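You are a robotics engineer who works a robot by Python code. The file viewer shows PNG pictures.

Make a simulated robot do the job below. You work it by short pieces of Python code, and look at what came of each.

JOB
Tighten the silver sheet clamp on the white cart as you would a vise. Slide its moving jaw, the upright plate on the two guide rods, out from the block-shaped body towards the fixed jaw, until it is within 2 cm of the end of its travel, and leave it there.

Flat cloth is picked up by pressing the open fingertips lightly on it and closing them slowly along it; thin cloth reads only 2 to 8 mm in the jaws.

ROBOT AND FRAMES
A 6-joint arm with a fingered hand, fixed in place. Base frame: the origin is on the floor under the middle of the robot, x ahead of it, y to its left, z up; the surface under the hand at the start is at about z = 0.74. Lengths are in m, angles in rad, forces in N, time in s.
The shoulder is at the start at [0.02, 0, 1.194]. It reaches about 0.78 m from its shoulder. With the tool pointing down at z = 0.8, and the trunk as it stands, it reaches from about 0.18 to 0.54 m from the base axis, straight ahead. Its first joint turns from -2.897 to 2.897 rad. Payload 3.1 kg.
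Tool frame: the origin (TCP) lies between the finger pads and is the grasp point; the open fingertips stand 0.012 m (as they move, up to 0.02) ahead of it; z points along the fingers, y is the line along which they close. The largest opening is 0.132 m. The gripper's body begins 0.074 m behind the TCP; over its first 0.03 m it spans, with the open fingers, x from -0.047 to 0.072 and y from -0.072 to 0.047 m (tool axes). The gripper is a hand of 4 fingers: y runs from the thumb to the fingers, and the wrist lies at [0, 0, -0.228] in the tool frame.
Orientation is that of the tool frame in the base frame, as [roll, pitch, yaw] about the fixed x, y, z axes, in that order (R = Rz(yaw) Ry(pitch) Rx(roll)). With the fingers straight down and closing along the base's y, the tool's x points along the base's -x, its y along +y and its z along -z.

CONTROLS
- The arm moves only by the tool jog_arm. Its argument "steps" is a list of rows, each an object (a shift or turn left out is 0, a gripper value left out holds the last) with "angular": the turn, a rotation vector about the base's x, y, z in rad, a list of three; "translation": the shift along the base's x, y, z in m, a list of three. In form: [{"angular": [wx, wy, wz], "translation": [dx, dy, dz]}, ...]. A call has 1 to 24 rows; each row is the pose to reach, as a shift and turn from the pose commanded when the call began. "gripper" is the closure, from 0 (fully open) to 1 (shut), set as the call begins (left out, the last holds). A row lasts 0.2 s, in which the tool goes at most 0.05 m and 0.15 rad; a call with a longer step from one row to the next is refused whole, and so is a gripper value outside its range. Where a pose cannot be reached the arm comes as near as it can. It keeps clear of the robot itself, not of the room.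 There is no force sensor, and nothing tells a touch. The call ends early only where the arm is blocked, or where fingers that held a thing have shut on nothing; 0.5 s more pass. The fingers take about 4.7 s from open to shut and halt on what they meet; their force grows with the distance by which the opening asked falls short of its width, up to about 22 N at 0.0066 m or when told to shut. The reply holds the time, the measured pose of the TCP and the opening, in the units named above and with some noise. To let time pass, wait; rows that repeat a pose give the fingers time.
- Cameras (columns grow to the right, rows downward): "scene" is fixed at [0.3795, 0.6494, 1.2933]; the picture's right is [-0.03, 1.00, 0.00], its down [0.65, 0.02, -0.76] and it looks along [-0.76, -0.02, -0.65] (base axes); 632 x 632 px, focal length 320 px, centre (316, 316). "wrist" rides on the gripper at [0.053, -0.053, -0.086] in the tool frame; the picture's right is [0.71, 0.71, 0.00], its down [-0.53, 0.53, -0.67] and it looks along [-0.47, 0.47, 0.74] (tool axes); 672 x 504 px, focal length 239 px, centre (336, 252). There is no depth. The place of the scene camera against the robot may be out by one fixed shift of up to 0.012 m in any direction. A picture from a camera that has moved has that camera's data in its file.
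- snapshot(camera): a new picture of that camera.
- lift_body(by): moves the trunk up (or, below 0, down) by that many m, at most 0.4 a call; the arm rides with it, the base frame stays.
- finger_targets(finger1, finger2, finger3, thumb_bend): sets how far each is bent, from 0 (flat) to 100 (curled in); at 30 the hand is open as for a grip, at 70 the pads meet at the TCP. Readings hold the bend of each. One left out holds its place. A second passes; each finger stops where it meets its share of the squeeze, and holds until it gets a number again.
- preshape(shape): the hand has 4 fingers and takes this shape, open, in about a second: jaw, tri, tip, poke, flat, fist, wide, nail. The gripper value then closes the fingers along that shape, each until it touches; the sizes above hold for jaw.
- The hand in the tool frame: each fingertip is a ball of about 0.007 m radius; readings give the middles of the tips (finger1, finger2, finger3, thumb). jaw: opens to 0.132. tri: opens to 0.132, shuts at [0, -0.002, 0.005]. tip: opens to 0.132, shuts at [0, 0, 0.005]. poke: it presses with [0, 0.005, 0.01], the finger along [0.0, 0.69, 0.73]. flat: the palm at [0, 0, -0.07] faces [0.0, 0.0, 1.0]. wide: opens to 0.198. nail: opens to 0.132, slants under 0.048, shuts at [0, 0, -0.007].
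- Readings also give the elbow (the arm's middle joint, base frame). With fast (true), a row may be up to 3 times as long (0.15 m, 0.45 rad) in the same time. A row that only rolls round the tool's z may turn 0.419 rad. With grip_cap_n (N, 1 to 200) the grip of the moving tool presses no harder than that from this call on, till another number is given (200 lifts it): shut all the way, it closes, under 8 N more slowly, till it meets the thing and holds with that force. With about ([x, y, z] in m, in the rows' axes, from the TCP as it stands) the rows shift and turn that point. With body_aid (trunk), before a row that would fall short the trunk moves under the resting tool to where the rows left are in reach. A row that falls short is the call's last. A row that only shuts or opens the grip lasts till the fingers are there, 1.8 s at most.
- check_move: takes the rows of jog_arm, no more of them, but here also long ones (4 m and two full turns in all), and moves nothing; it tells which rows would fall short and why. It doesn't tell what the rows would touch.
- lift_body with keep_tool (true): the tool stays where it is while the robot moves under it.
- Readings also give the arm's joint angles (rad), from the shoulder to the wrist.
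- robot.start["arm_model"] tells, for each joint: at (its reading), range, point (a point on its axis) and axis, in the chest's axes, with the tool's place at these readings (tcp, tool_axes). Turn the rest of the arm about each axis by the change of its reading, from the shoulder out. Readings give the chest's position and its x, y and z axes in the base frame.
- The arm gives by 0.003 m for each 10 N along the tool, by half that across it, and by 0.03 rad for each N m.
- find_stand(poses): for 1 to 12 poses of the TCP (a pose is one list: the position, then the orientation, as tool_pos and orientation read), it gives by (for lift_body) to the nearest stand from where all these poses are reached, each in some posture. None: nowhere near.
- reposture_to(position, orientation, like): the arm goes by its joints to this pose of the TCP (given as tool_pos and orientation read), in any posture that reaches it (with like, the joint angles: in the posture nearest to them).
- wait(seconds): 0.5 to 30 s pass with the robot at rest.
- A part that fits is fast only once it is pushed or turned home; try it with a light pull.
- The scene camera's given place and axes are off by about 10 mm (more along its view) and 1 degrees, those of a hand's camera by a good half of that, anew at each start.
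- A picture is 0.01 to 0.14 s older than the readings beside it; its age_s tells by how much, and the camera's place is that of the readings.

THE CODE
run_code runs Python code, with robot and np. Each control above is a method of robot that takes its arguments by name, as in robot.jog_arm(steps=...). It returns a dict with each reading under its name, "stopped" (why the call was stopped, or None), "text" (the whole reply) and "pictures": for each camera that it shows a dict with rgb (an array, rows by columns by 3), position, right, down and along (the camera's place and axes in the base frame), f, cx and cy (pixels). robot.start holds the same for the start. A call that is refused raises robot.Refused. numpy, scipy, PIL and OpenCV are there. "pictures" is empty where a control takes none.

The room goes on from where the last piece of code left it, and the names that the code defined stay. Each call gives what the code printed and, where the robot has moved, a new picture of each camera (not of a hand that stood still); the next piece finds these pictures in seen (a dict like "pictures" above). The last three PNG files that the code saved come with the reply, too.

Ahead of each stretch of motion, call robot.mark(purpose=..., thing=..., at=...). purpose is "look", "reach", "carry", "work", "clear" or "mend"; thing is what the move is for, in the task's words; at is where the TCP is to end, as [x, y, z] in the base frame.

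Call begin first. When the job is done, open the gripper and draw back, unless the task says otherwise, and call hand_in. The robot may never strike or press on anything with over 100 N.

Request:
begin()

```text
The code runs in /workdir/runs/start0.
time: 0.0
tool_pos: [-0.1826, 0.4224, 0.9311]
orientation: [-3.141, -0.001, 3.142]
opening: 0.1319
shape: jaw
bend: [30.0, 30.0, 30.0, 30.0]
fingertips: [[0.0719, 0.0004, 0.0048], [-0.0001, 0.0718, 0.0053], [-0.0719, -0.0002, 0.0047], [-0.0003, -0.0729, 0.0048]]
joint angles: [-2.016, 0.97, 0.0, 1.354, 0.0, 0.817, 0.445]
elbow: [-0.0867, 0.222, 1.3239]
trunk travel left (down, up): [-0.318, 0.067]
chest position: [-0.0009, 0.0021, 1.194]
chest axes: [[1.0, 0.0, 0.0005], [0.0, 1.0, -0.002], [-0.0005, 0.002, 1.0]]
at 0 s; pictures: scene, wrist
```

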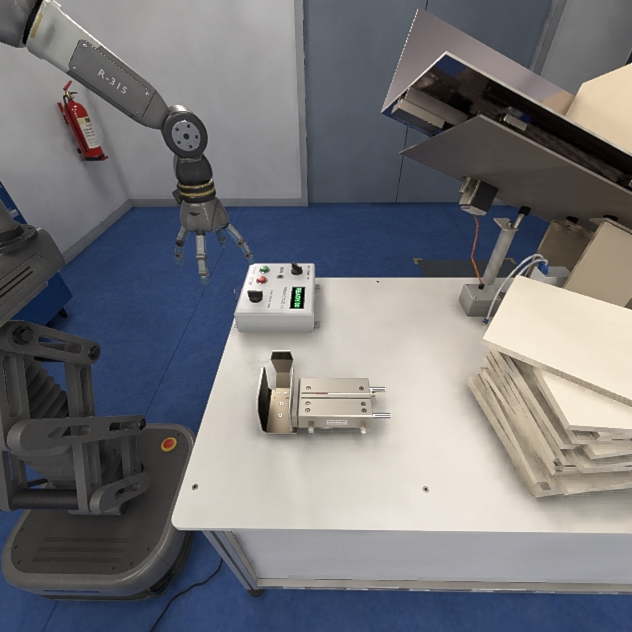

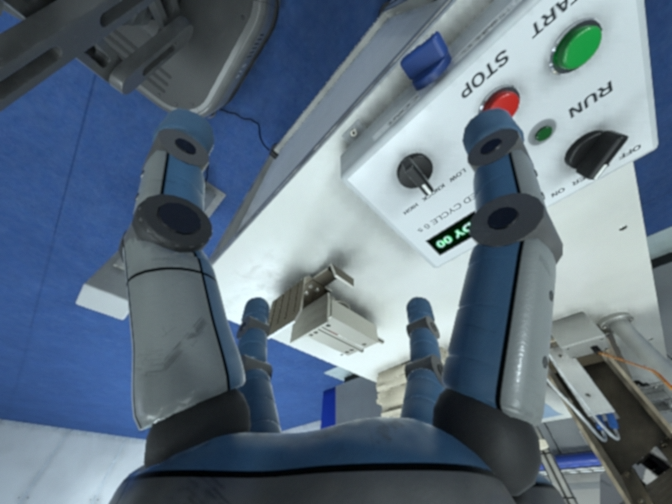

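```python
from PIL import Image
import cv2
print(robot.start.keys())
P=robot.start['pictures']
for k,v in P.items():
    print(k,{a:b for a,b in v.items() if a!='rgb'})
def crop(p,box,s,name):
    im=Image.fromarray(p['rgb']).crop(box)
    im=im.resize((im.width*s,im.height*s),Image.LANCZOS); im.save(name)
crop(P['scene'],(245,335,405,455),7,'a.png')
crop(P['wrist'],(255,250,395,370),7,'b.png')
print(robot.start['arm_model'])
```

```text
dict_keys(['stopped', 'text', 'time', 'tool_pos', 'orientation', 'opening', 'shape', 'bend', 'fingertips', 'joint angles', 'elbow', 'trunk travel left (down, up)', 'chest position', 'chest axes', 'pictures', 'arm_model'])
scene {'position': array([0.3795, 0.6494, 1.2933]), 'right': array([-0.0287,  0.9996,  0.    ]), 'down': array([ 0.6535,  0.0188, -0.7567]), 'along': array([-0.7564, -0.0217, -0.6538]), 'f': 319.5, 'cx': 316.0, 'cy': 316.0, 'age_s': 0.051}
wrist {'position': array([-0.2341,  0.3685,  1.0175]), 'right': array([-0.7076,  0.7067,  0.    ]), 'down': array([0.5252, 0.5259, 0.669 ]), 'along': array([ 0.4728,  0.4734, -0.7432]), 'f': 238.8, 'cx': 336.0, 'cy': 252.0, 'age_s': 0.048}
{'at': [-2.0162, 0.97005, 0.0, 1.35438, -0.00052, 0.81612, 0.44576], 'range': [[-2.86234, 2.86234], [-1.46608, 2.05949], [0.0, 0.0], [0.03491, 2.56563], [-2.86234, 2.86234], [-2.00713, 2.00713], [-3.00197, 3.00197]], 'point': [[0.0205, -0.0021, -0.1504], [0.0206, -0.0024, 0.0007], [-0.0086, 0.0588, 0.0474], [-0.0851, 0.219, 0.1287], [-0.1222, 0.2967, 0.0942], [-0.18, 0.4179, -0.0313], [-0.1801, 0.4181, -0.1013]], 'axis': [[-0.0005, 0.002, -1.0], [-0.9024, -0.4308, -0.0004], [0.0, 0.0, 0.0], [-0.9024, -0.4308, -0.0004], [-0.3145, 0.6594, -0.6828], [-0.9022, -0.4312, -0.0008], [-0.0005, 0.0031, -1.0]], 'slides': [False, False, False, False, False, False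, False], 'tcp': [-0.1802, 0.4186, -0.2592], 'tool_axes': [[-1.0, -0.0001, 0.0005], [-0.0001, 1.0, 0.0031], [-0.0005, 0.0031, -1.0]]}
at 0 s; pictures: a.png, b.png
```

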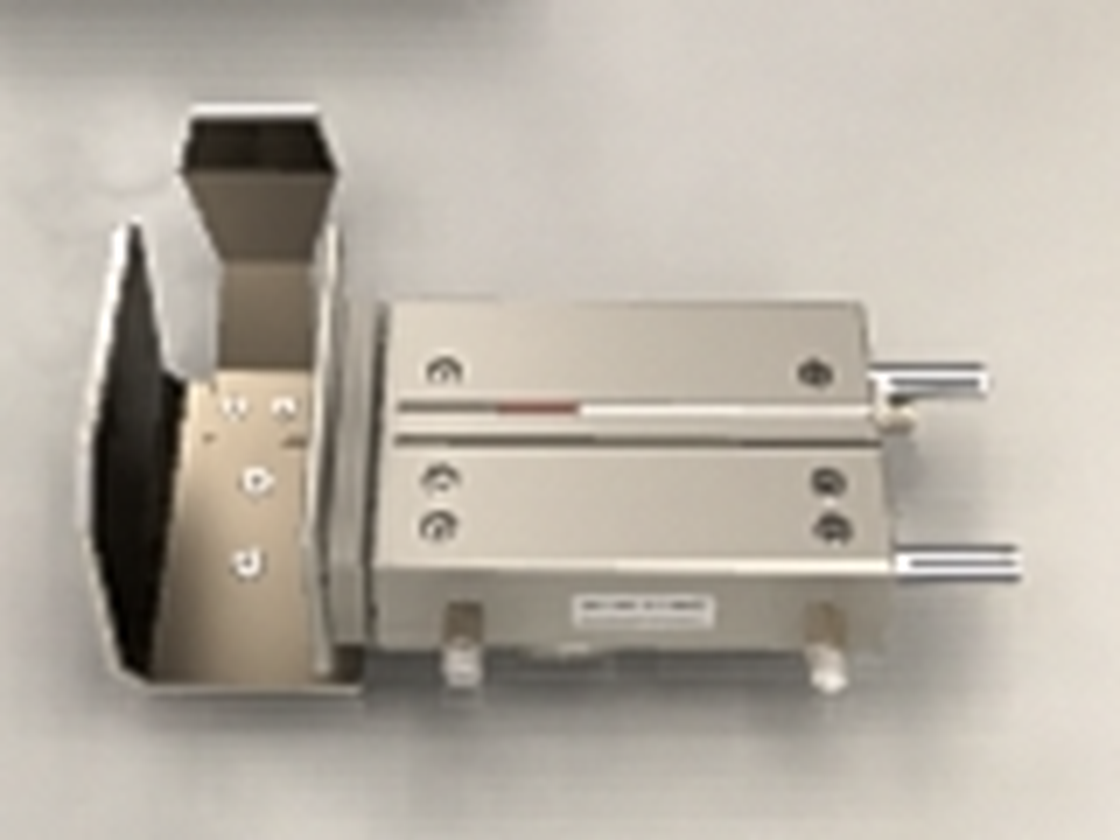

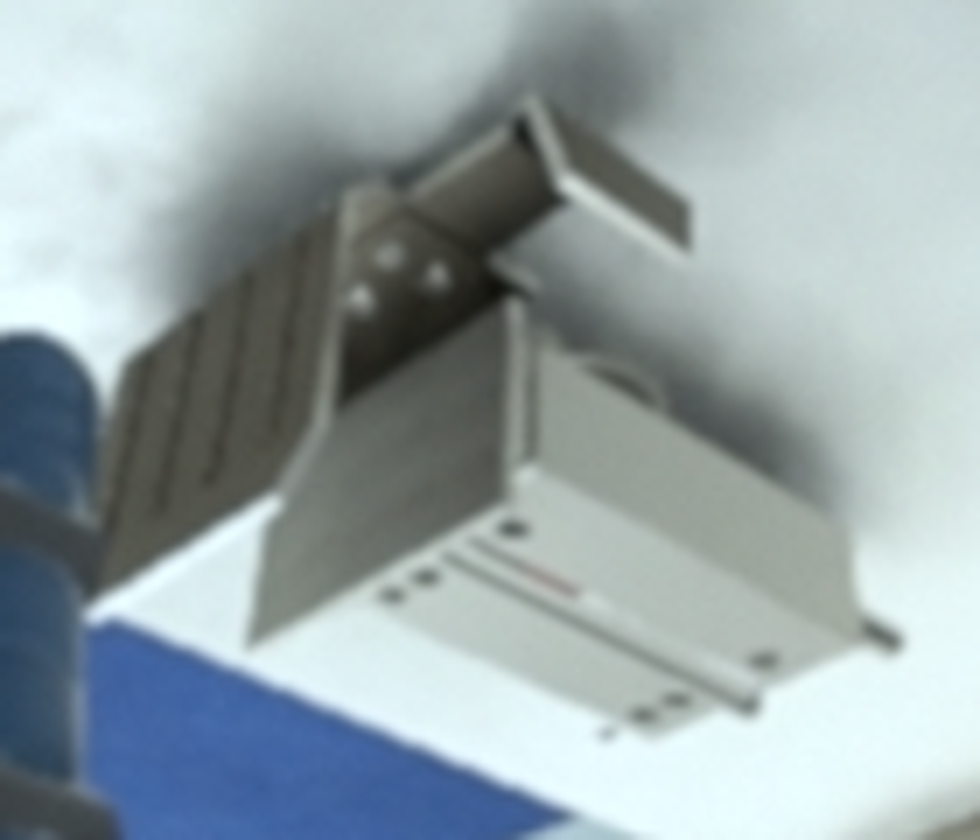

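```python
def ray(p,uv):
    d=np.array(p['along'])+np.array(p['right'])*(uv[0]-p['cx'])/p['f']+np.array(p['down'])*(uv[1]-p['cy'])/p['f']
    return np.array(p['position']),d/np.linalg.norm(d)
def tri(*obs):
    A=np.zeros((3,3));b=np.zeros(3);rs=[]
    for p,uv in obs:
        o,d=ray(p,uv);M=np.eye(3)-np.outer(d,d);A+=M;b+=M@o;rs.append((o,M))
    x=np.linalg.solve(A,b)
    return x.round(4),[round(float(np.linalg.norm(M@(x-o))),4) for o,M in rs]
def onz(p,uv,z):
    o,d=ray(p,uv);return (o+d*(z-o[2])/d[2]).round(4)
def proj(p,x):
    v=np.array(x)-p['position'];z=v@p['along']
    return np.array([p['cx']+p['f']*(v@p['right'])/z,p['cy']+p['f']*(v@p['down'])/z])
S=lambda u,v:(245+u/7,335+v/7)
W=lambda u,v:(255+u/7,250+v/7)
for n,s,w in [('s1',(445,372),(513,528)),('s2',(440,480),(427,577)),('s3',(437,527),(392,597)),('s4',(815,373),(765,660)),('s5',(828,483),(678,700)),('s6',(833,528),(645,716)),('rod',(988,380),(900,643)),('bodyc',(388,303),(530,465)),('bodyc2',(862,303),(868,640)),('stopTL',(192,108),(562,185)),('stopTR',(318,108),(690,255)),('movTop-x',(335,222),(512,497)),('movTop+x',(315,430),(248,645)),('fixTop-x',(128,222),(280,495)),('fixTop+x',(88,440),(88,610))]:
    print(n,tri((P['scene'],S(*s)),(P['wrist'],W(*w))))
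ims=[robot.snapshot(camera='scene') for i in range(8)]
print(ims[0].keys())
av=np.mean([i['pictures']['scene']['rgb'] for i in ims],0).astype(np.uint8)
crop({'rgb':av},(245,340,325,445),10,'a.png')
ims=[robot.snapshot(camera='wrist') for i in range(8)]
av2=np.mean([i['pictures']['wrist']['rgb'] for i in ims],0).astype(np.uint8)
crop({'rgb':av2},(260,255,360,355),10,'b.png')
```

```text
s1 (array([0.0249, 0.6193, 0.8051]), [0.0075, 0.0075])
s2 (array([0.0569, 0.6199, 0.8044]), [0.007, 0.007])
s3 (array([0.0703, 0.6198, 0.8044]), [0.0068, 0.0068])
s4 (array([0.0257, 0.7155, 0.8054]), [0.0097, 0.0097])
s5 (array([0.0581, 0.7163, 0.8047]), [0.0094, 0.0094])
s6 (array([0.0709, 0.7165, 0.8048]), [0.0093, 0.0093])
rod (array([0.0144, 0.7647, 0.7875]), [0.0104, 0.0104])
bodyc (array([0.0026, 0.603 , 0.8052]), [0.0073, 0.0073])
bodyc2 (array([0.0018, 0.7302, 0.8037]), [0.0102, 0.0102])
stopTL (array([-0.0691,  0.5408,  0.8047]), [0.0064, 0.0064])
stopTR (array([-0.0706,  0.5771,  0.8023]), [0.0077, 0.0077])
movTop-x (array([-0.0083,  0.5882,  0.825 ]), [0.0078, 0.0078])
movTop+x (array([0.0666, 0.5845, 0.8337]), [0.0135, 0.0135])
fixTop-x (array([0.0042, 0.5368, 0.8405]), [0.0062, 0.0062])
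fixTop+x (array([0.0696, 0.5369, 0.8388]), [0.0062, 0.0062])
dict_keys(['stopped', 'text', 'taken', 'pictures'])
at 0 s; pictures: a.png, b.png
```

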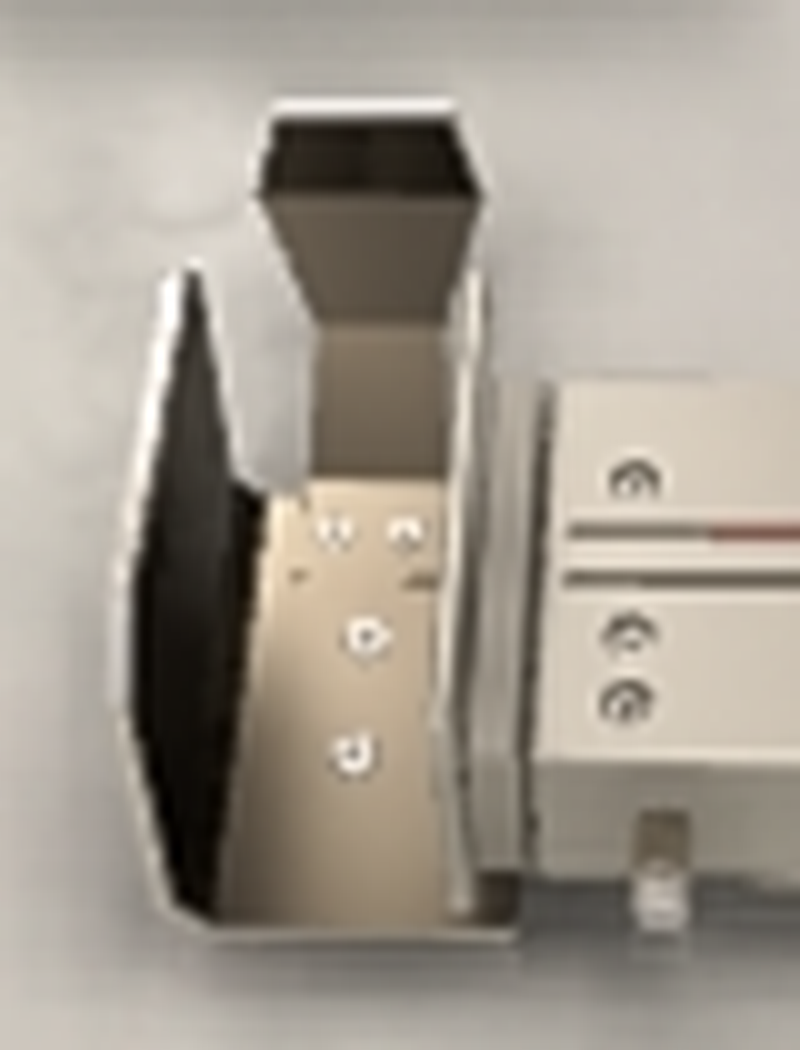

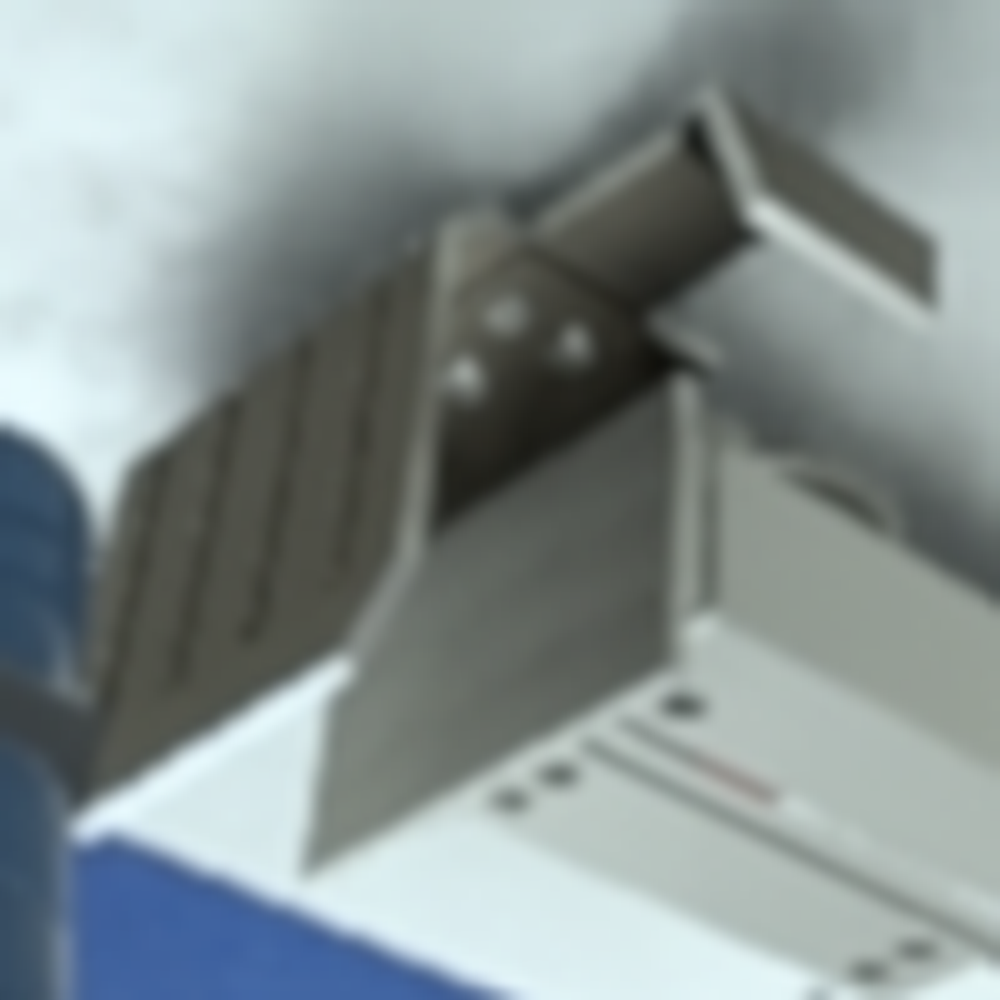

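```python
from scipy.spatial.transform import Rotation as Rot
from PIL import ImageDraw
def Rof(r): return Rot.from_euler('xyz',r['orientation']).as_matrix()
def tips(r): return np.array(r['tool_pos'])+np.array(r['fingertips'])@Rof(r).T
def show(p,box,s,name,pts=(),rgb=None):
    im=Image.fromarray(p['rgb'] if rgb is None else rgb).crop(box)
    im=im.resize((im.width*s,im.height*s),Image.LANCZOS); d=ImageDraw.Draw(im)
    for x in pts:
        u=(proj(p,x)-box[:2])*s
        d.ellipse([u[0]-3,u[1]-3,u[0]+3,u[1]+3],fill='red')
    im.save(name)
T=tips(robot.start);print(T)
show(P['scene'],(155,160,275,295),8,'a.png',T,av)
show(P['wrist'],(0,0,672,504),2,'b.png',T,av2)
for y in (0.50,0.53,0.55):
    print(y,robot.find_stand(poses=[[0.04,y,0.822,np.pi,0,np.pi]])['text'])
print(robot.check_move(steps=[{'translation':[0.22,0.11,-0.02]},{'translation':[0.22,0.11,-0.11]}])['text'])
```

```text
[[-0.25450492  0.42276787  0.92637167]
 [-0.18253459  0.49419688  0.92575735]
 [-0.11070466  0.4222265   0.92632822]
 [-0.18227506  0.34949729  0.92634291]]
0.5 by: -0.1
0.53 by: None
0.55 by: None
every row is in reach
fingertips at the last pose, as now bent (base frame): [[-0.033, 0.531, 0.818], [0.039, 0.603, 0.818], [0.111, 0.531, 0.818], [0.039, 0.458, 0.818]]
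at 0 s; pictures: scene, wrist, a.png, b.png
```

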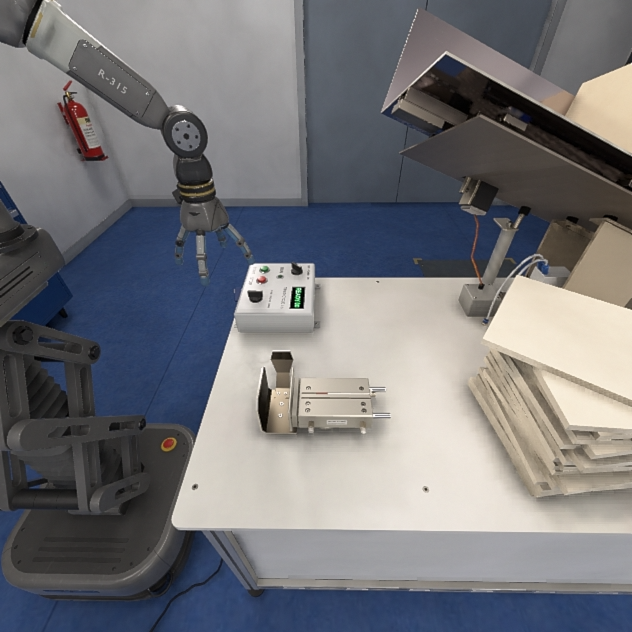

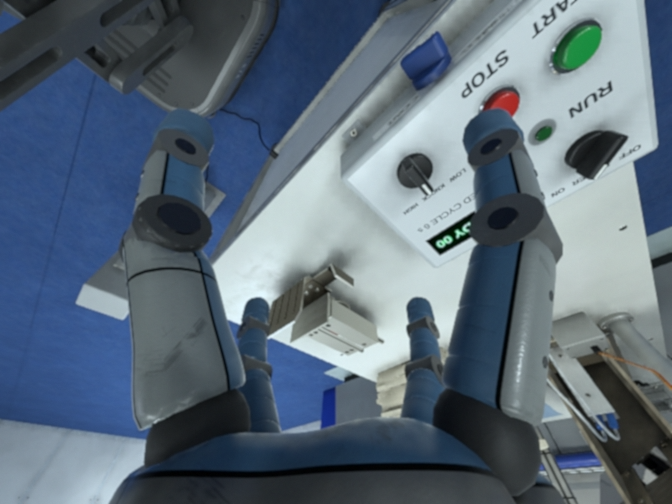

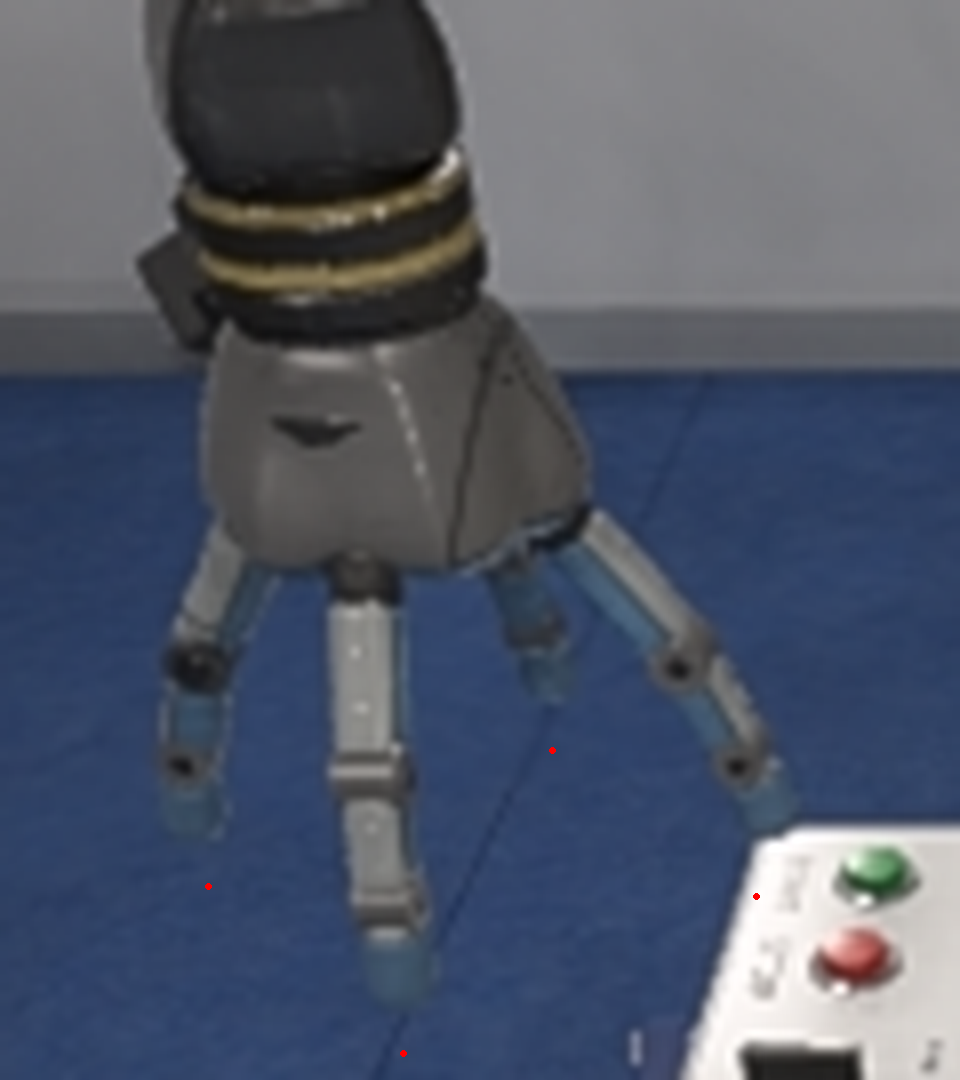

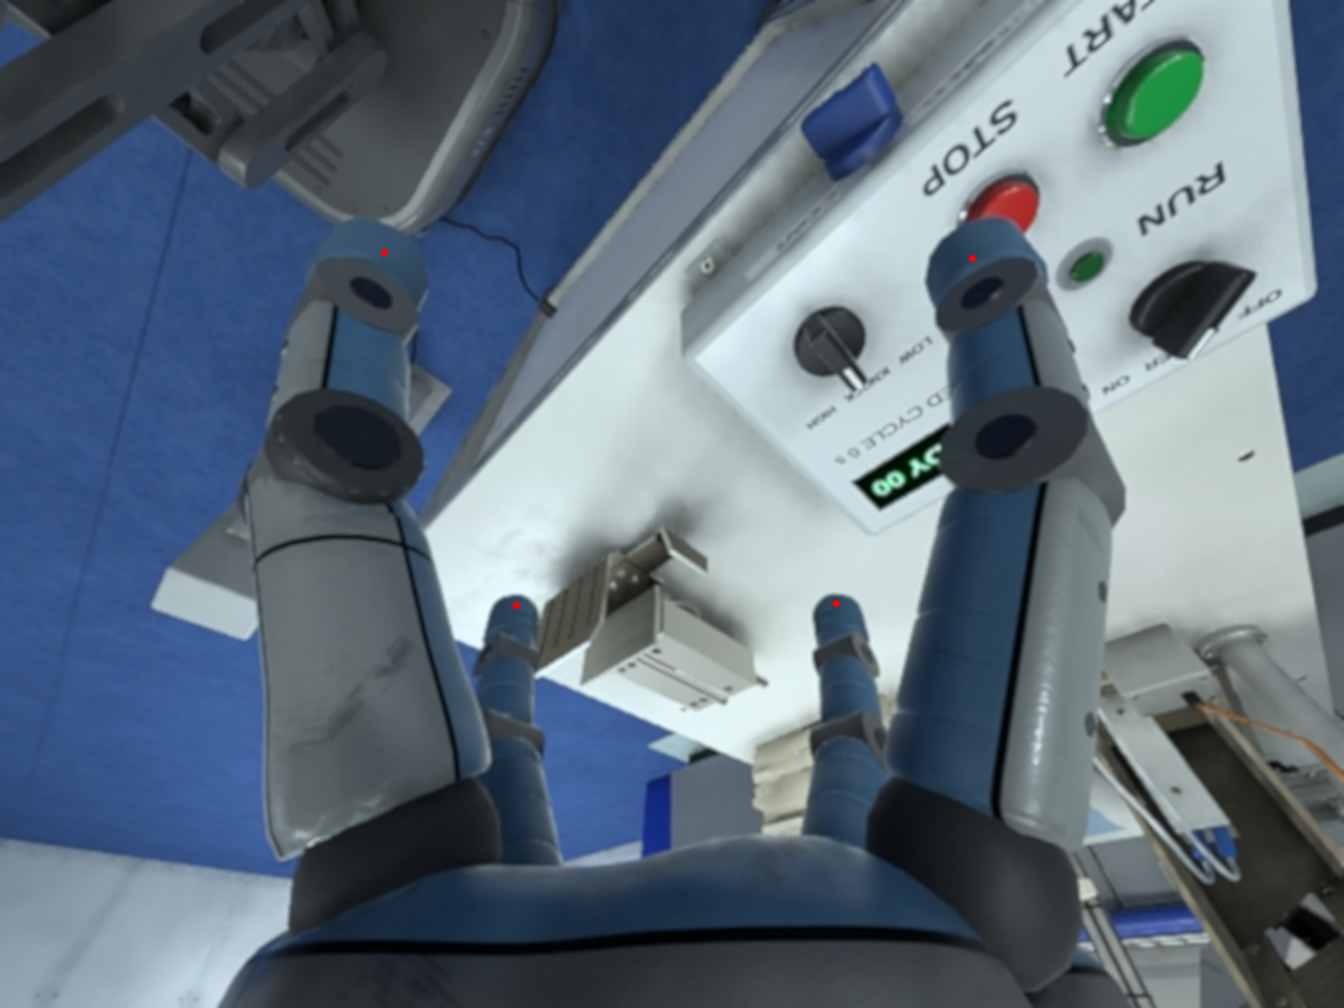

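```python
from scipy.optimize import least_squares
def corr(p,d):
    A=np.array([p['right'],p['down'],p['along']]).T
    U,_,Vt=np.linalg.svd(A);A=U@Vt
    B=A@Rot.from_rotvec(d[3:]).as_matrix()
    q=dict(p);q['position']=np.array(p['position'])+A@d[:3];q['right'],q['down'],q['along']=B.T
    return q
H=lambda u,v:(155+u/8,160+v/8)
F=lambda u,v:(u/2,v/2)
sc=P['scene'];w0=P['wrist']
known=[('s',sc,H(548,680),T[0],1),('s',sc,H(768,810),T[1],1),('s',sc,H(400,978),T[2],1),('s',sc,H(194,812),T[3],1),
       ('w',w0,F(372,268),T[3],5),('w',w0,F(984,268),T[0],5),('w',w0,F(514,614),T[2],3),('w',w0,F(837,613),T[1],3)]
feat={n:[('s',sc,S(*s)),('w',w0,W(*w))] for n,s,w in [('s1',(445,372),(513,528)),('s2',(440,480),(427,577)),('s3',(437,527),(392,597)),('s4',(815,373),(765,660)),('s5',(828,483),(678,700)),('s6',(833,528),(645,716)),('rod',(988,380),(900,643)),('stopTL',(192,108),(562,185)),('stopTR',(318,108),(690,255)),('b1',(234,406),(388,256)),('b2',(284,406),(436,276)),('b3',(256,480),(360,298))]}
feat['green']=[('s',sc,H(874,870)),('w',w0,F(1156,95))]
feat['tscrew']=[('s',sc,(378,281.5)),('w',w0,F(1246,456))]
def ba():
    names=list(feat)
    x0=np.concatenate([np.zeros(12)]+[tri(*[(p,uv) for _,p,uv in feat[n]])[0] for n in names])
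    def res(x):
        D={'s':x[:6],'w':x[6:12]}
        r=[x[:3]/np.array([.009,.009,.013]),x[3:6]/.013,x[6:9]/.004,x[9:12]/.008]
        for k,p,uv,X,s in known: r.append((proj(corr(p,D[k]),X)-uv)/s)
        for i,n in enumerate(names):
            for k,p,uv in feat[n]: r.append((proj(corr(p,D[k]),x[12+3*i:15+3*i])-uv)/.6)
        return np.concatenate(r)
    o=least_squares(res,x0,x_scale=.01)
    print('cost',o.cost,o.x[:6].round(4),o.x[6:12].round(4))
    for i,n in enumerate(names): print(n,o.x[12+3*i:15+3*i].round(4))
    return o.x[:6],o.x[6:12]
ds,dw=ba()
SC=corr(sc,ds);W0=corr(w0,dw)
S2=lambda u,v:(245+u/10,340+v/10);W2=lambda u,v:(260+u/10,255+v/10)
for n,s,w in [('movTop-x',(478,272),(680,668)),('movTop+x',(440,715),(305,878)),('fixTop-x',(182,270),(348,655)),('fixTop+x',(120,590),(78,815))]:
    print(n,tri((SC,S2(*s)),(W0,W2(*w))))
```

```text
cost 5.576444853762671 [-0.0059  0.0143  0.0162 -0.0082 -0.0001  0.0118] [ 0.0001 -0.0032  0.0017 -0.005   0.002  -0.0019]
s1 [0.0325 0.6185 0.7971]
s2 [0.0644 0.6188 0.7974]
s3 [0.0777 0.6186 0.7977]
s4 [0.0319 0.7128 0.7975]
s5 [0.0642 0.7133 0.7976]
s6 [0.0769 0.7134 0.7979]
rod [0.0201 0.7611 0.7794]
stopTL [-0.061   0.5416  0.7935]
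stopTR [-0.063   0.5775  0.7915]
b1 [0.0154 0.559  0.7569]
b2 [0.0141 0.5729 0.7557]
b3 [0.0362 0.5672 0.7534]
green [-0.3451  0.4858  0.8046]
tscrew [-0.3819  0.8009  0.7391]
movTop-x (array([0.0012, 0.5888, 0.8167]), [0.0004, 0.0004])
movTop+x (array([0.0932, 0.5892, 0.8172]), [0.0008, 0.0008])
fixTop-x (array([0.0139, 0.5376, 0.8315]), [0.0008, 0.0008])
fixTop+x (array([0.0795, 0.5371, 0.8307]), [0.0007, 0.0007])
at 0 s; pictures: none, as the robot has not moved
```

```python
def onx(p,uv,x):
    o,d=ray(p,uv);return (o+d*(x-o[0])/d[0]).round(4)
tp=np.array(robot.start['tool_pos'])
for n,uv,dx in [('f2 mid',(680,668),.01),('f2 dist',(737,766),.008),('f2 tip',(768,810),0),('th mid',(197,665),.01),('th dist',(182,766),.008),('th tip',(194,812),0)]:
    print(n,(onx(SC,H(*uv),tp[0]+dx)-tp).round(4))
for lean in (0.08,0.12,0.15):
    R=Rot.from_rotvec([lean,0,0]).as_matrix()@Rof(robot.start)
    off=R@np.array([0,0.072,0.005])
    g=np.array([0.047,0.609,0.808])-off
    wr=g+R@np.array([0,0,-.228])
    print(lean,g.round(4),np.linalg.norm(wr-[0.02,0,1.194]))
    print(robot.check_move(steps=[{'translation':list(g+d-tp),'angular':[lean,0,0]} for d in ([0,0,.07],[0,0,0],[0,-.05,0])])['text'])
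```

```text
f2 mid [0.01   0.0609 0.0419]
f2 dist [0.008  0.07   0.0139]
f2 tip [ 0.      0.0738 -0.0036]
th mid [ 0.01   -0.056   0.0424]
th dist [ 0.008  -0.069   0.0134]
th tip [ 0.     -0.0741 -0.0048]
0.08 [0.047  0.5368 0.8073] 0.5433801782383098
every row is in reach
fingertips at the last pose, as now bent (base frame): [[-0.023, 0.486, 0.804], [0.049, 0.558, 0.81], [0.121, 0.486, 0.804], [0.049, 0.413, 0.798]]
0.12 [0.047  0.5369 0.8044] 0.5359490773281788
every row is in reach
fingertips at the last pose, as now bent (base frame): [[-0.023, 0.486, 0.801], [0.049, 0.558, 0.81], [0.121, 0.486, 0.801], [0.049, 0.414, 0.792]]
0.15 [0.047  0.5371 0.8022] 0.530596588431476
every row is in reach
fingertips at the last pose, as now bent (base frame): [[-0.023, 0.487, 0.799], [0.049, 0.558, 0.81], [0.121, 0.487, 0.799], [0.049, 0.415, 0.788]]
at 0 s; pictures: scene, wrist
```

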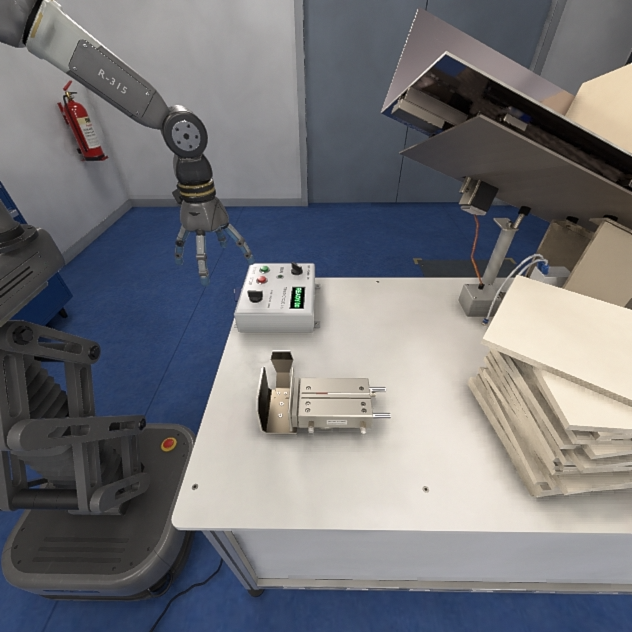

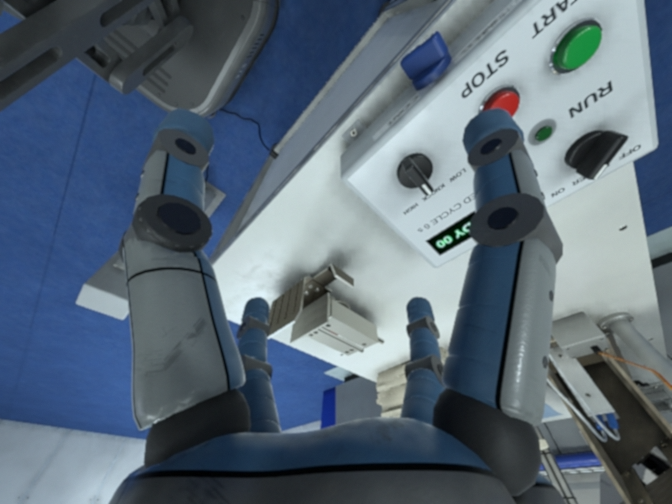

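```python
lean=0.10
hov=np.array([0.046,0.538,0.865])
d=hov-tp;N=11;rows=[]
for i in range(1,N+1):
    t=i/N;s=t*t*(3-2*t)
    # quadratic Bezier: level first, then down
    c=np.array([d[0]*.95,d[1]*.95,0.0])
    p=2*s*(1-s)*c*0.85+s*s*d
    rows.append({'translation':[float(v) for v in p],'angular':[lean*s,0,0]})
print(np.linalg.norm(np.diff([[0,0,0]]+[r['translation'] for r in rows],axis=0),axis=1).round(3))
robot.mark(purpose='reach',thing='moving jaw of the sheet clamp',at=[0.046,0.538,0.806])
r1=robot.jog_arm(steps=rows)
print(r1['text']);print(tips(r1))
```

```text
[0.01  0.025 0.035 0.04  0.04  0.036 0.03  0.024 0.017 0.011 0.004]
time: 3.3
tool_pos: [0.0473, 0.5367, 0.8674]
orientation: [3.043, -0.001, -3.139]
opening: 0.1319
shape: jaw
bend: [30.0, 30.0, 30.0, 30.0]
fingertips: [[0.0719, 0.0004, 0.0048], [-0.0001, 0.0718, 0.0053], [-0.0719, -0.0002, 0.0047], [-0.0003, -0.0729, 0.0048]]
joint angles: [-1.515, 1.326, 0.0, 0.874, 0.01, 0.841, -0.066]
elbow: [0.0364, 0.2745, 1.2277]
joints allow a turn about the tool's z of: [2.967, -2.967]
trunk travel left (down, up): [-0.318, 0.067]
chest position: [-0.0004, 0.0041, 1.1937]
chest axes: [[1.0, 0.0, -0.0002], [0.0, 1.0, -0.0023], [0.0002, 0.0023, 1.0]]
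[[-0.02460672  0.53738411  0.86273459]
 [ 0.04721519  0.60867303  0.86919313]
 [ 0.11919434  0.53715     0.86263124]
 [ 0.04777491  0.46462749  0.85544725]]
at 3 s; pictures: scene, wrist
```

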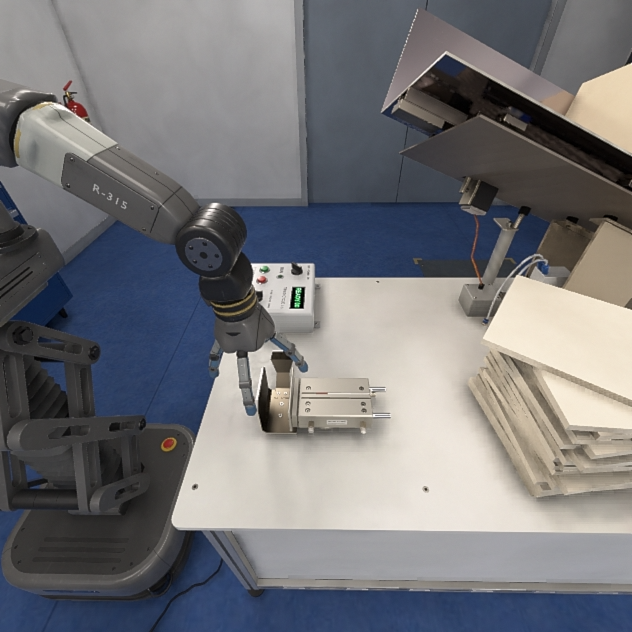

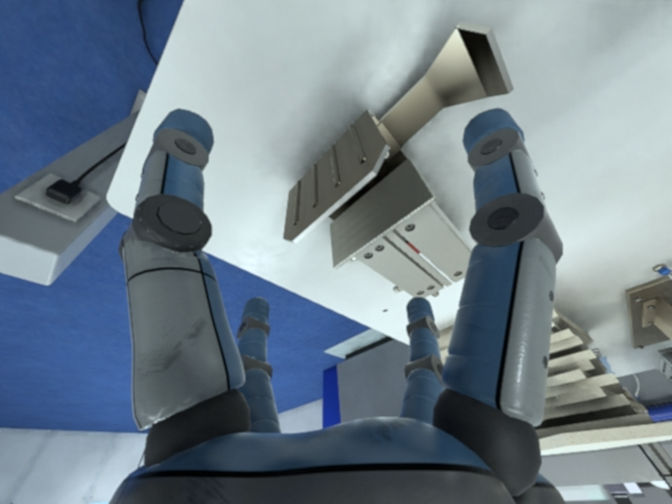

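```python
s1=seen['scene'];w1=seen['wrist'];T1=tips(r1)
pts=[[0.0325,0.6185,0.7971],[0.0644,0.6188,0.7974],[0.0777,0.6186,0.7977],[0.0319,0.7128,0.7975],[0.0012,0.5888,0.8167],[0.0932,0.5892,0.8172],[0.0139,0.5376,0.8315],[0.0795,0.5371,0.8307]]
show(corr(w1,dw),(275,100,485,310),6,'a.png',pts)
show(corr(s1,ds),(195,320,335,440),8,'b.png',list(T1)+pts)
```

```text
at 3 s; pictures: a.png, b.png
```

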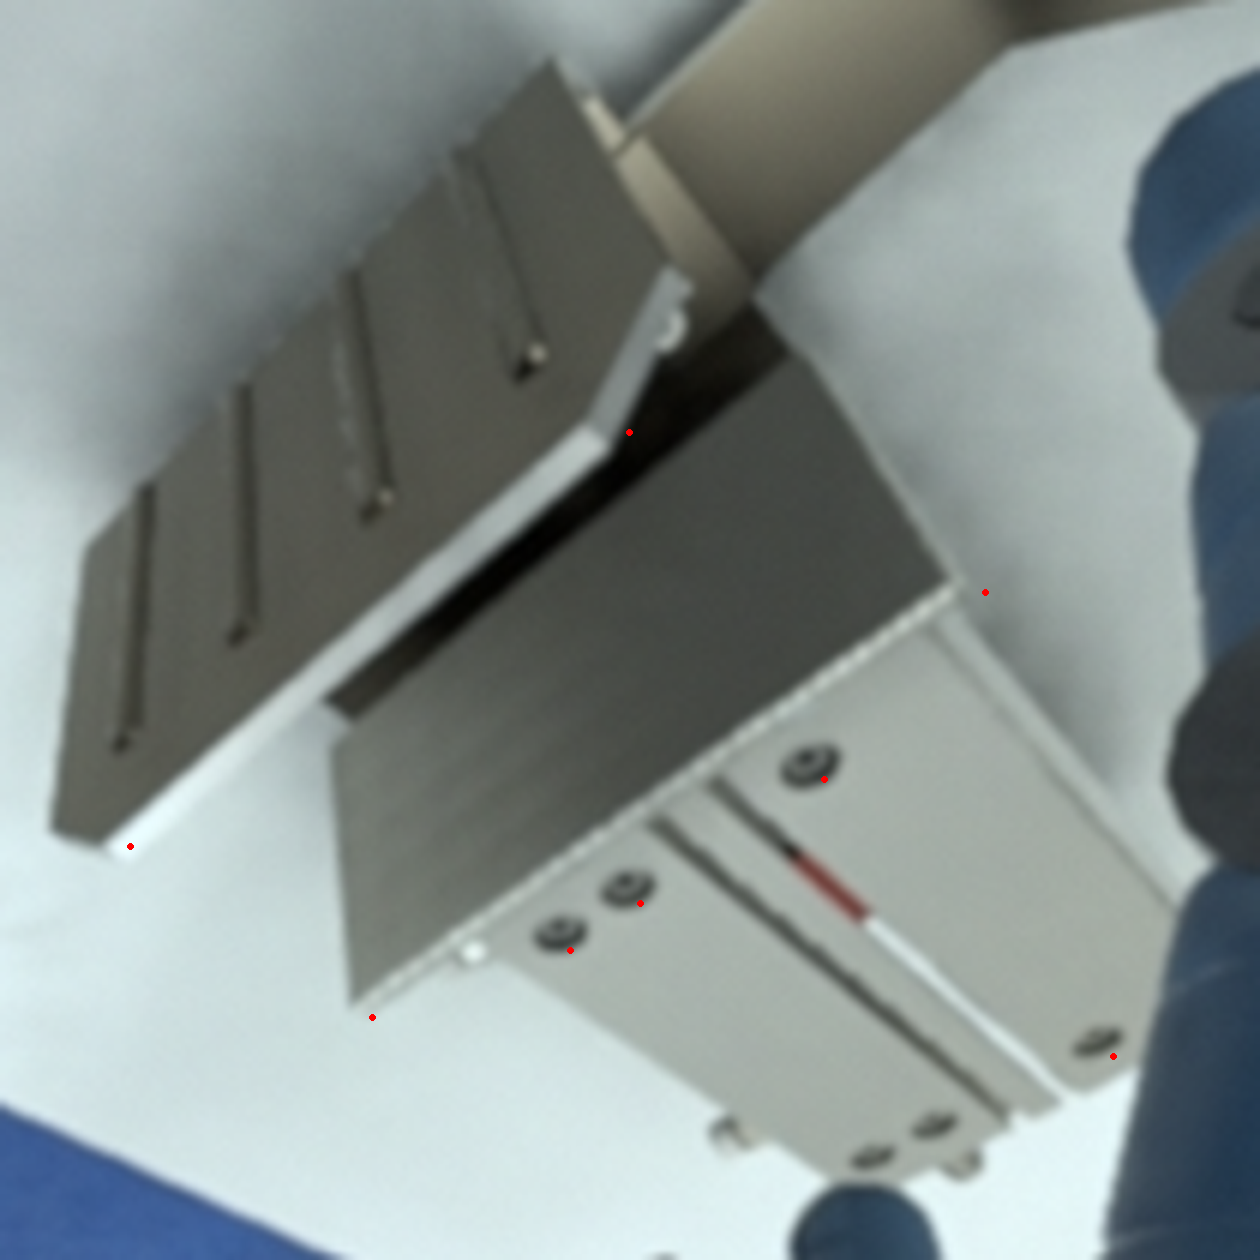

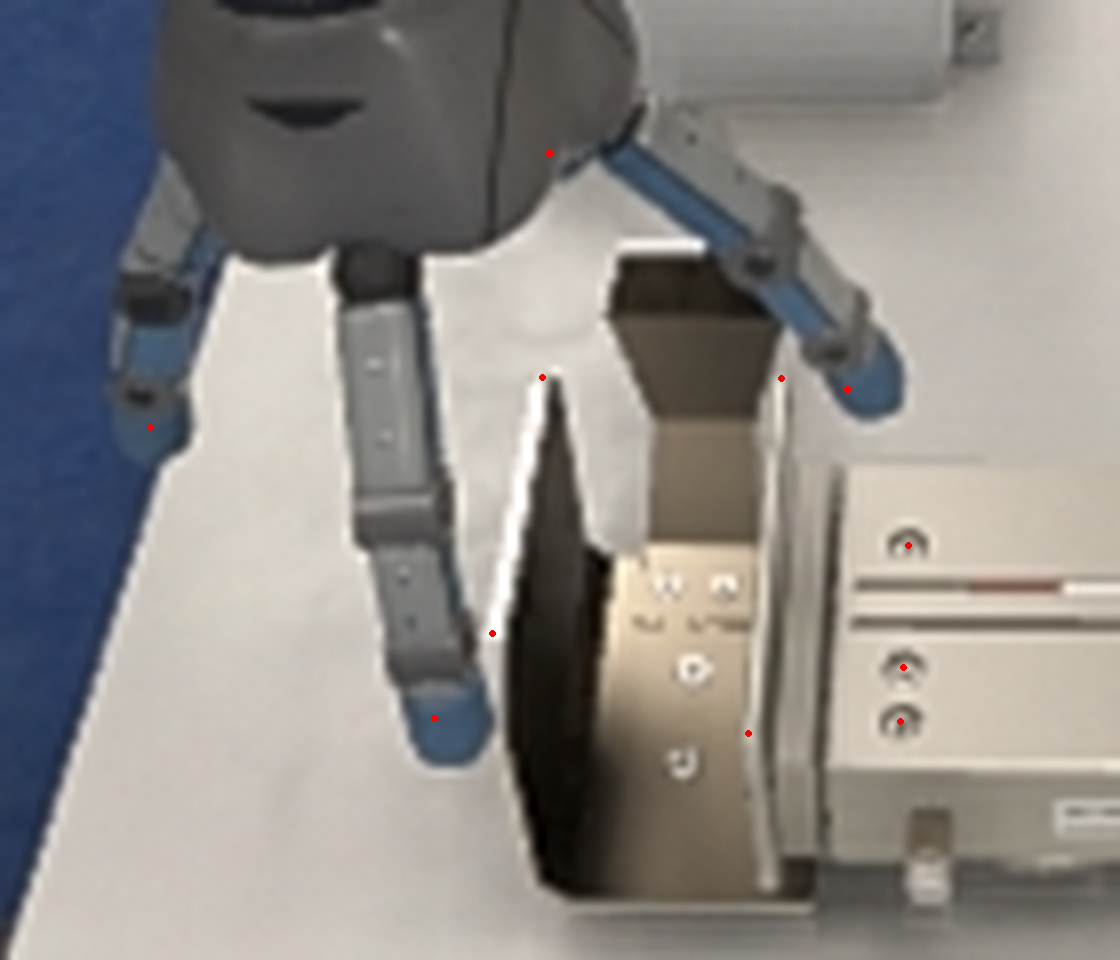

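```python
A=lambda u,v:(275+u/6,100+v/6);B=lambda u,v:(195+u/8,320+v/8)
for n,uv in [('s1',(811,765)),('s2',(628,889)),('s3',(560,934)),('s4',(1098,1042)),('s5',(935,1126)),('s6',(873,1157))]:
    feat[n].append(('w',w1,A(*uv)))
for n,s,w,a in [('movTop-x',(478,272),(680,668),(955,583)),('movTop+x',(440,715),(305,878),(354,1008)),('fixTop-x',(182,270),(348,655),(600,433)),('fixTop+x',(120,590),(78,815),(116,853))]:
    feat[n]=[('s',sc,S2(*s)),('w',w0,W2(*w)),('w',w1,A(*a))]
known+=[('s',s1,B(866,384),T1[1],1.3),('s',s1,B(447,722),T1[2],1.3),('s',s1,B(152,425),T1[3],1.3)]
ds,dw=ba()
SC=corr(sc,ds);W1=corr(w1,dw)
print('fix inner/outer',onz(W1,A(609,443),.833),onz(W1,A(590,423),.833))
print('rod ends',onz(SC,S(988,380),.78),onz(SC,S(1019,563),.78),'body back',onz(SC,S(862,303),.798),onz(SC,S(893,570),.798),'front',onz(SC,S(388,303),.798),onz(SC,S(378,570),.798))
```

```text
cost 15.494493583887834 [-0.01    0.0183  0.0167 -0.0039  0.0047  0.0172] [ 0.0012 -0.0019  0.0002  0.0031 -0.0032 -0.0001]
s1 [0.0323 0.6166 0.7953]
s2 [0.0643 0.6166 0.7954]
s3 [0.0774 0.6164 0.7956]
s4 [0.0323 0.7108 0.7948]
s5 [0.0644 0.7112 0.7947]
s6 [0.0773 0.711  0.7948]
rod [0.0207 0.7593 0.7769]
stopTL [-0.0611  0.5405  0.7925]
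stopTR [-0.063   0.5764  0.7903]
b1 [0.0152 0.5572 0.7556]
b2 [0.014  0.5711 0.7543]
b3 [0.0361 0.5652 0.752 ]
green [-0.3473  0.4866  0.804 ]
tscrew [-0.3824  0.8021  0.7372]
movTop-x [0.0021 0.5872 0.8152]
movTop+x [0.0939 0.5869 0.8159]
fixTop-x [0.015  0.5366 0.8307]
fixTop+x [0.0808 0.5362 0.8306]
fix inner/outer [0.0146 0.5367 0.833 ] [0.0146 0.5341 0.833 ]
rod ends [0.0231 0.7585 0.78  ] [0.077  0.7579 0.78  ] body back [0.0121 0.725  0.798 ] [0.0902 0.7237 0.798 ] front [0.0129 0.6011 0.798 ] [0.0911 0.6027 0.798 ]
at 3 s; pictures: none, as the robot has not moved
```

```python
def line(d,N):
    d=np.array(d,float);return [{'translation':[float(v) for v in d*(lambda t:t*t*(3-2*t))(i/N)]} for i in range(1,N+1)]
robot.mark(purpose='reach',thing='moving jaw of the sheet clamp',at=[0.048,0.534,0.805])
r2=robot.jog_arm(steps=line([0.0005,-0.003,-0.0625],6))
print(r2['text']);print(tips(r2))
```

```text
time: 5.1
tool_pos: [0.0486, 0.5333, 0.8054]
orientation: [3.045, -0.001, -3.139]
opening: 0.1319
shape: jaw
bend: [30.0, 30.0, 30.0, 30.0]
fingertips: [[0.0719, 0.0004, 0.0048], [-0.0001, 0.0718, 0.0053], [-0.0719, -0.0002, 0.0047], [-0.0003, -0.0729, 0.0048]]
joint angles: [-1.515, 1.536, 0.0, 0.689, 0.01, 0.819, -0.066]
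elbow: [0.0339, 0.2737, 1.1702]
joints allow a turn about the tool's z of: [2.967, -2.967]
trunk travel left (down, up): [-0.318, 0.067]
chest position: [-0.0004, 0.0041, 1.1937]
chest axes: [[1.0, 0.0, -0.0001], [0.0, 1.0, -0.0023], [0.0001, 0.0023, 1.0]]
[[-0.02330669  0.53397463  0.80073285]
 [ 0.04851504  0.60527648  0.80704918]
 [ 0.12049437  0.53374061  0.80063072]
 [ 0.04907511  0.46120373  0.79359142]]
at 5 s; pictures: scene, wrist
```

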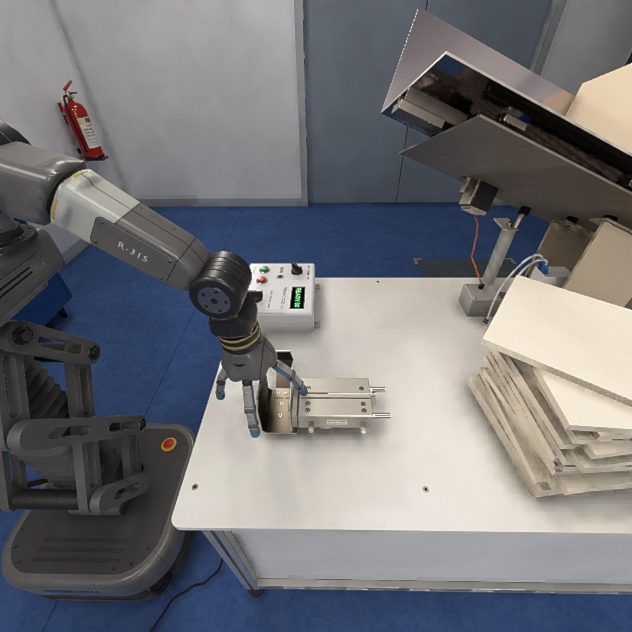

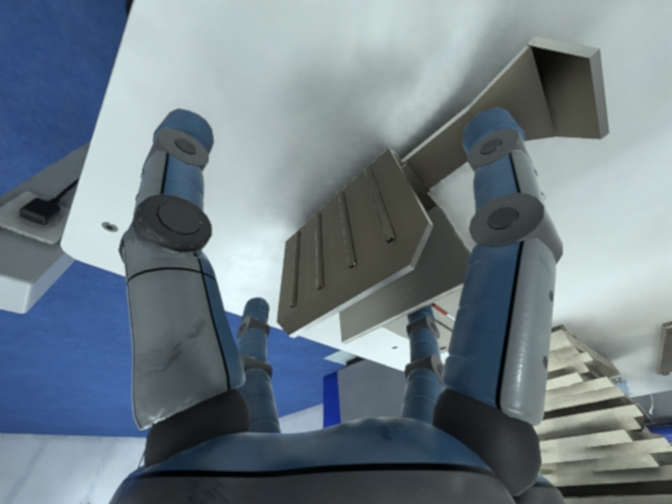

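```python
w2=seen['wrist']
robot.mark(purpose='work',thing='moving jaw of the sheet clamp',at=[0.048,0.497,0.805])
r3=robot.jog_arm(steps=line([0,-0.036,0],9))
print(r3['text']);print(tips(r3))
s3=robot.snapshot(camera='scene')['pictures']['scene']
show(corr(s3,ds),(225,335,405,455),7,'a.png')
```

```text
time: 6.9
tool_pos: [0.0484, 0.5, 0.8046]
orientation: [3.037, 0.0, -3.138]
opening: 0.1318
shape: jaw
bend: [30.0, 30.0, 30.0, 30.0]
fingertips: [[0.0719, 0.0004, 0.0048], [-0.0005, 0.073, 0.0057], [-0.0719, -0.0002, 0.0047], [-0.0003, -0.0729, 0.0048]]
joint angles: [-1.51, 1.356, 0.0, 1.089, 0.016, 0.592, -0.077]
elbow: [0.0362, 0.2771, 1.2192]
joints allow a turn about the tool's z of: [2.967, -2.967]
trunk travel left (down, up): [-0.318, 0.067]
chest position: [-0.0005, 0.0044, 1.1937]
chest axes: [[1.0, 0.0, -0.0001], [0.0, 1.0, -0.0026], [0.0001, 0.0026, 1.0]]
[[-0.02350277  0.50064063  0.79986799]
 [ 0.04863703  0.57319748  0.8065525 ]
 [ 0.12029849  0.50055009  0.7999048 ]
 [ 0.04895867  0.42800106  0.79221532]]
at 7 s; pictures: scene, wrist, a.png
```

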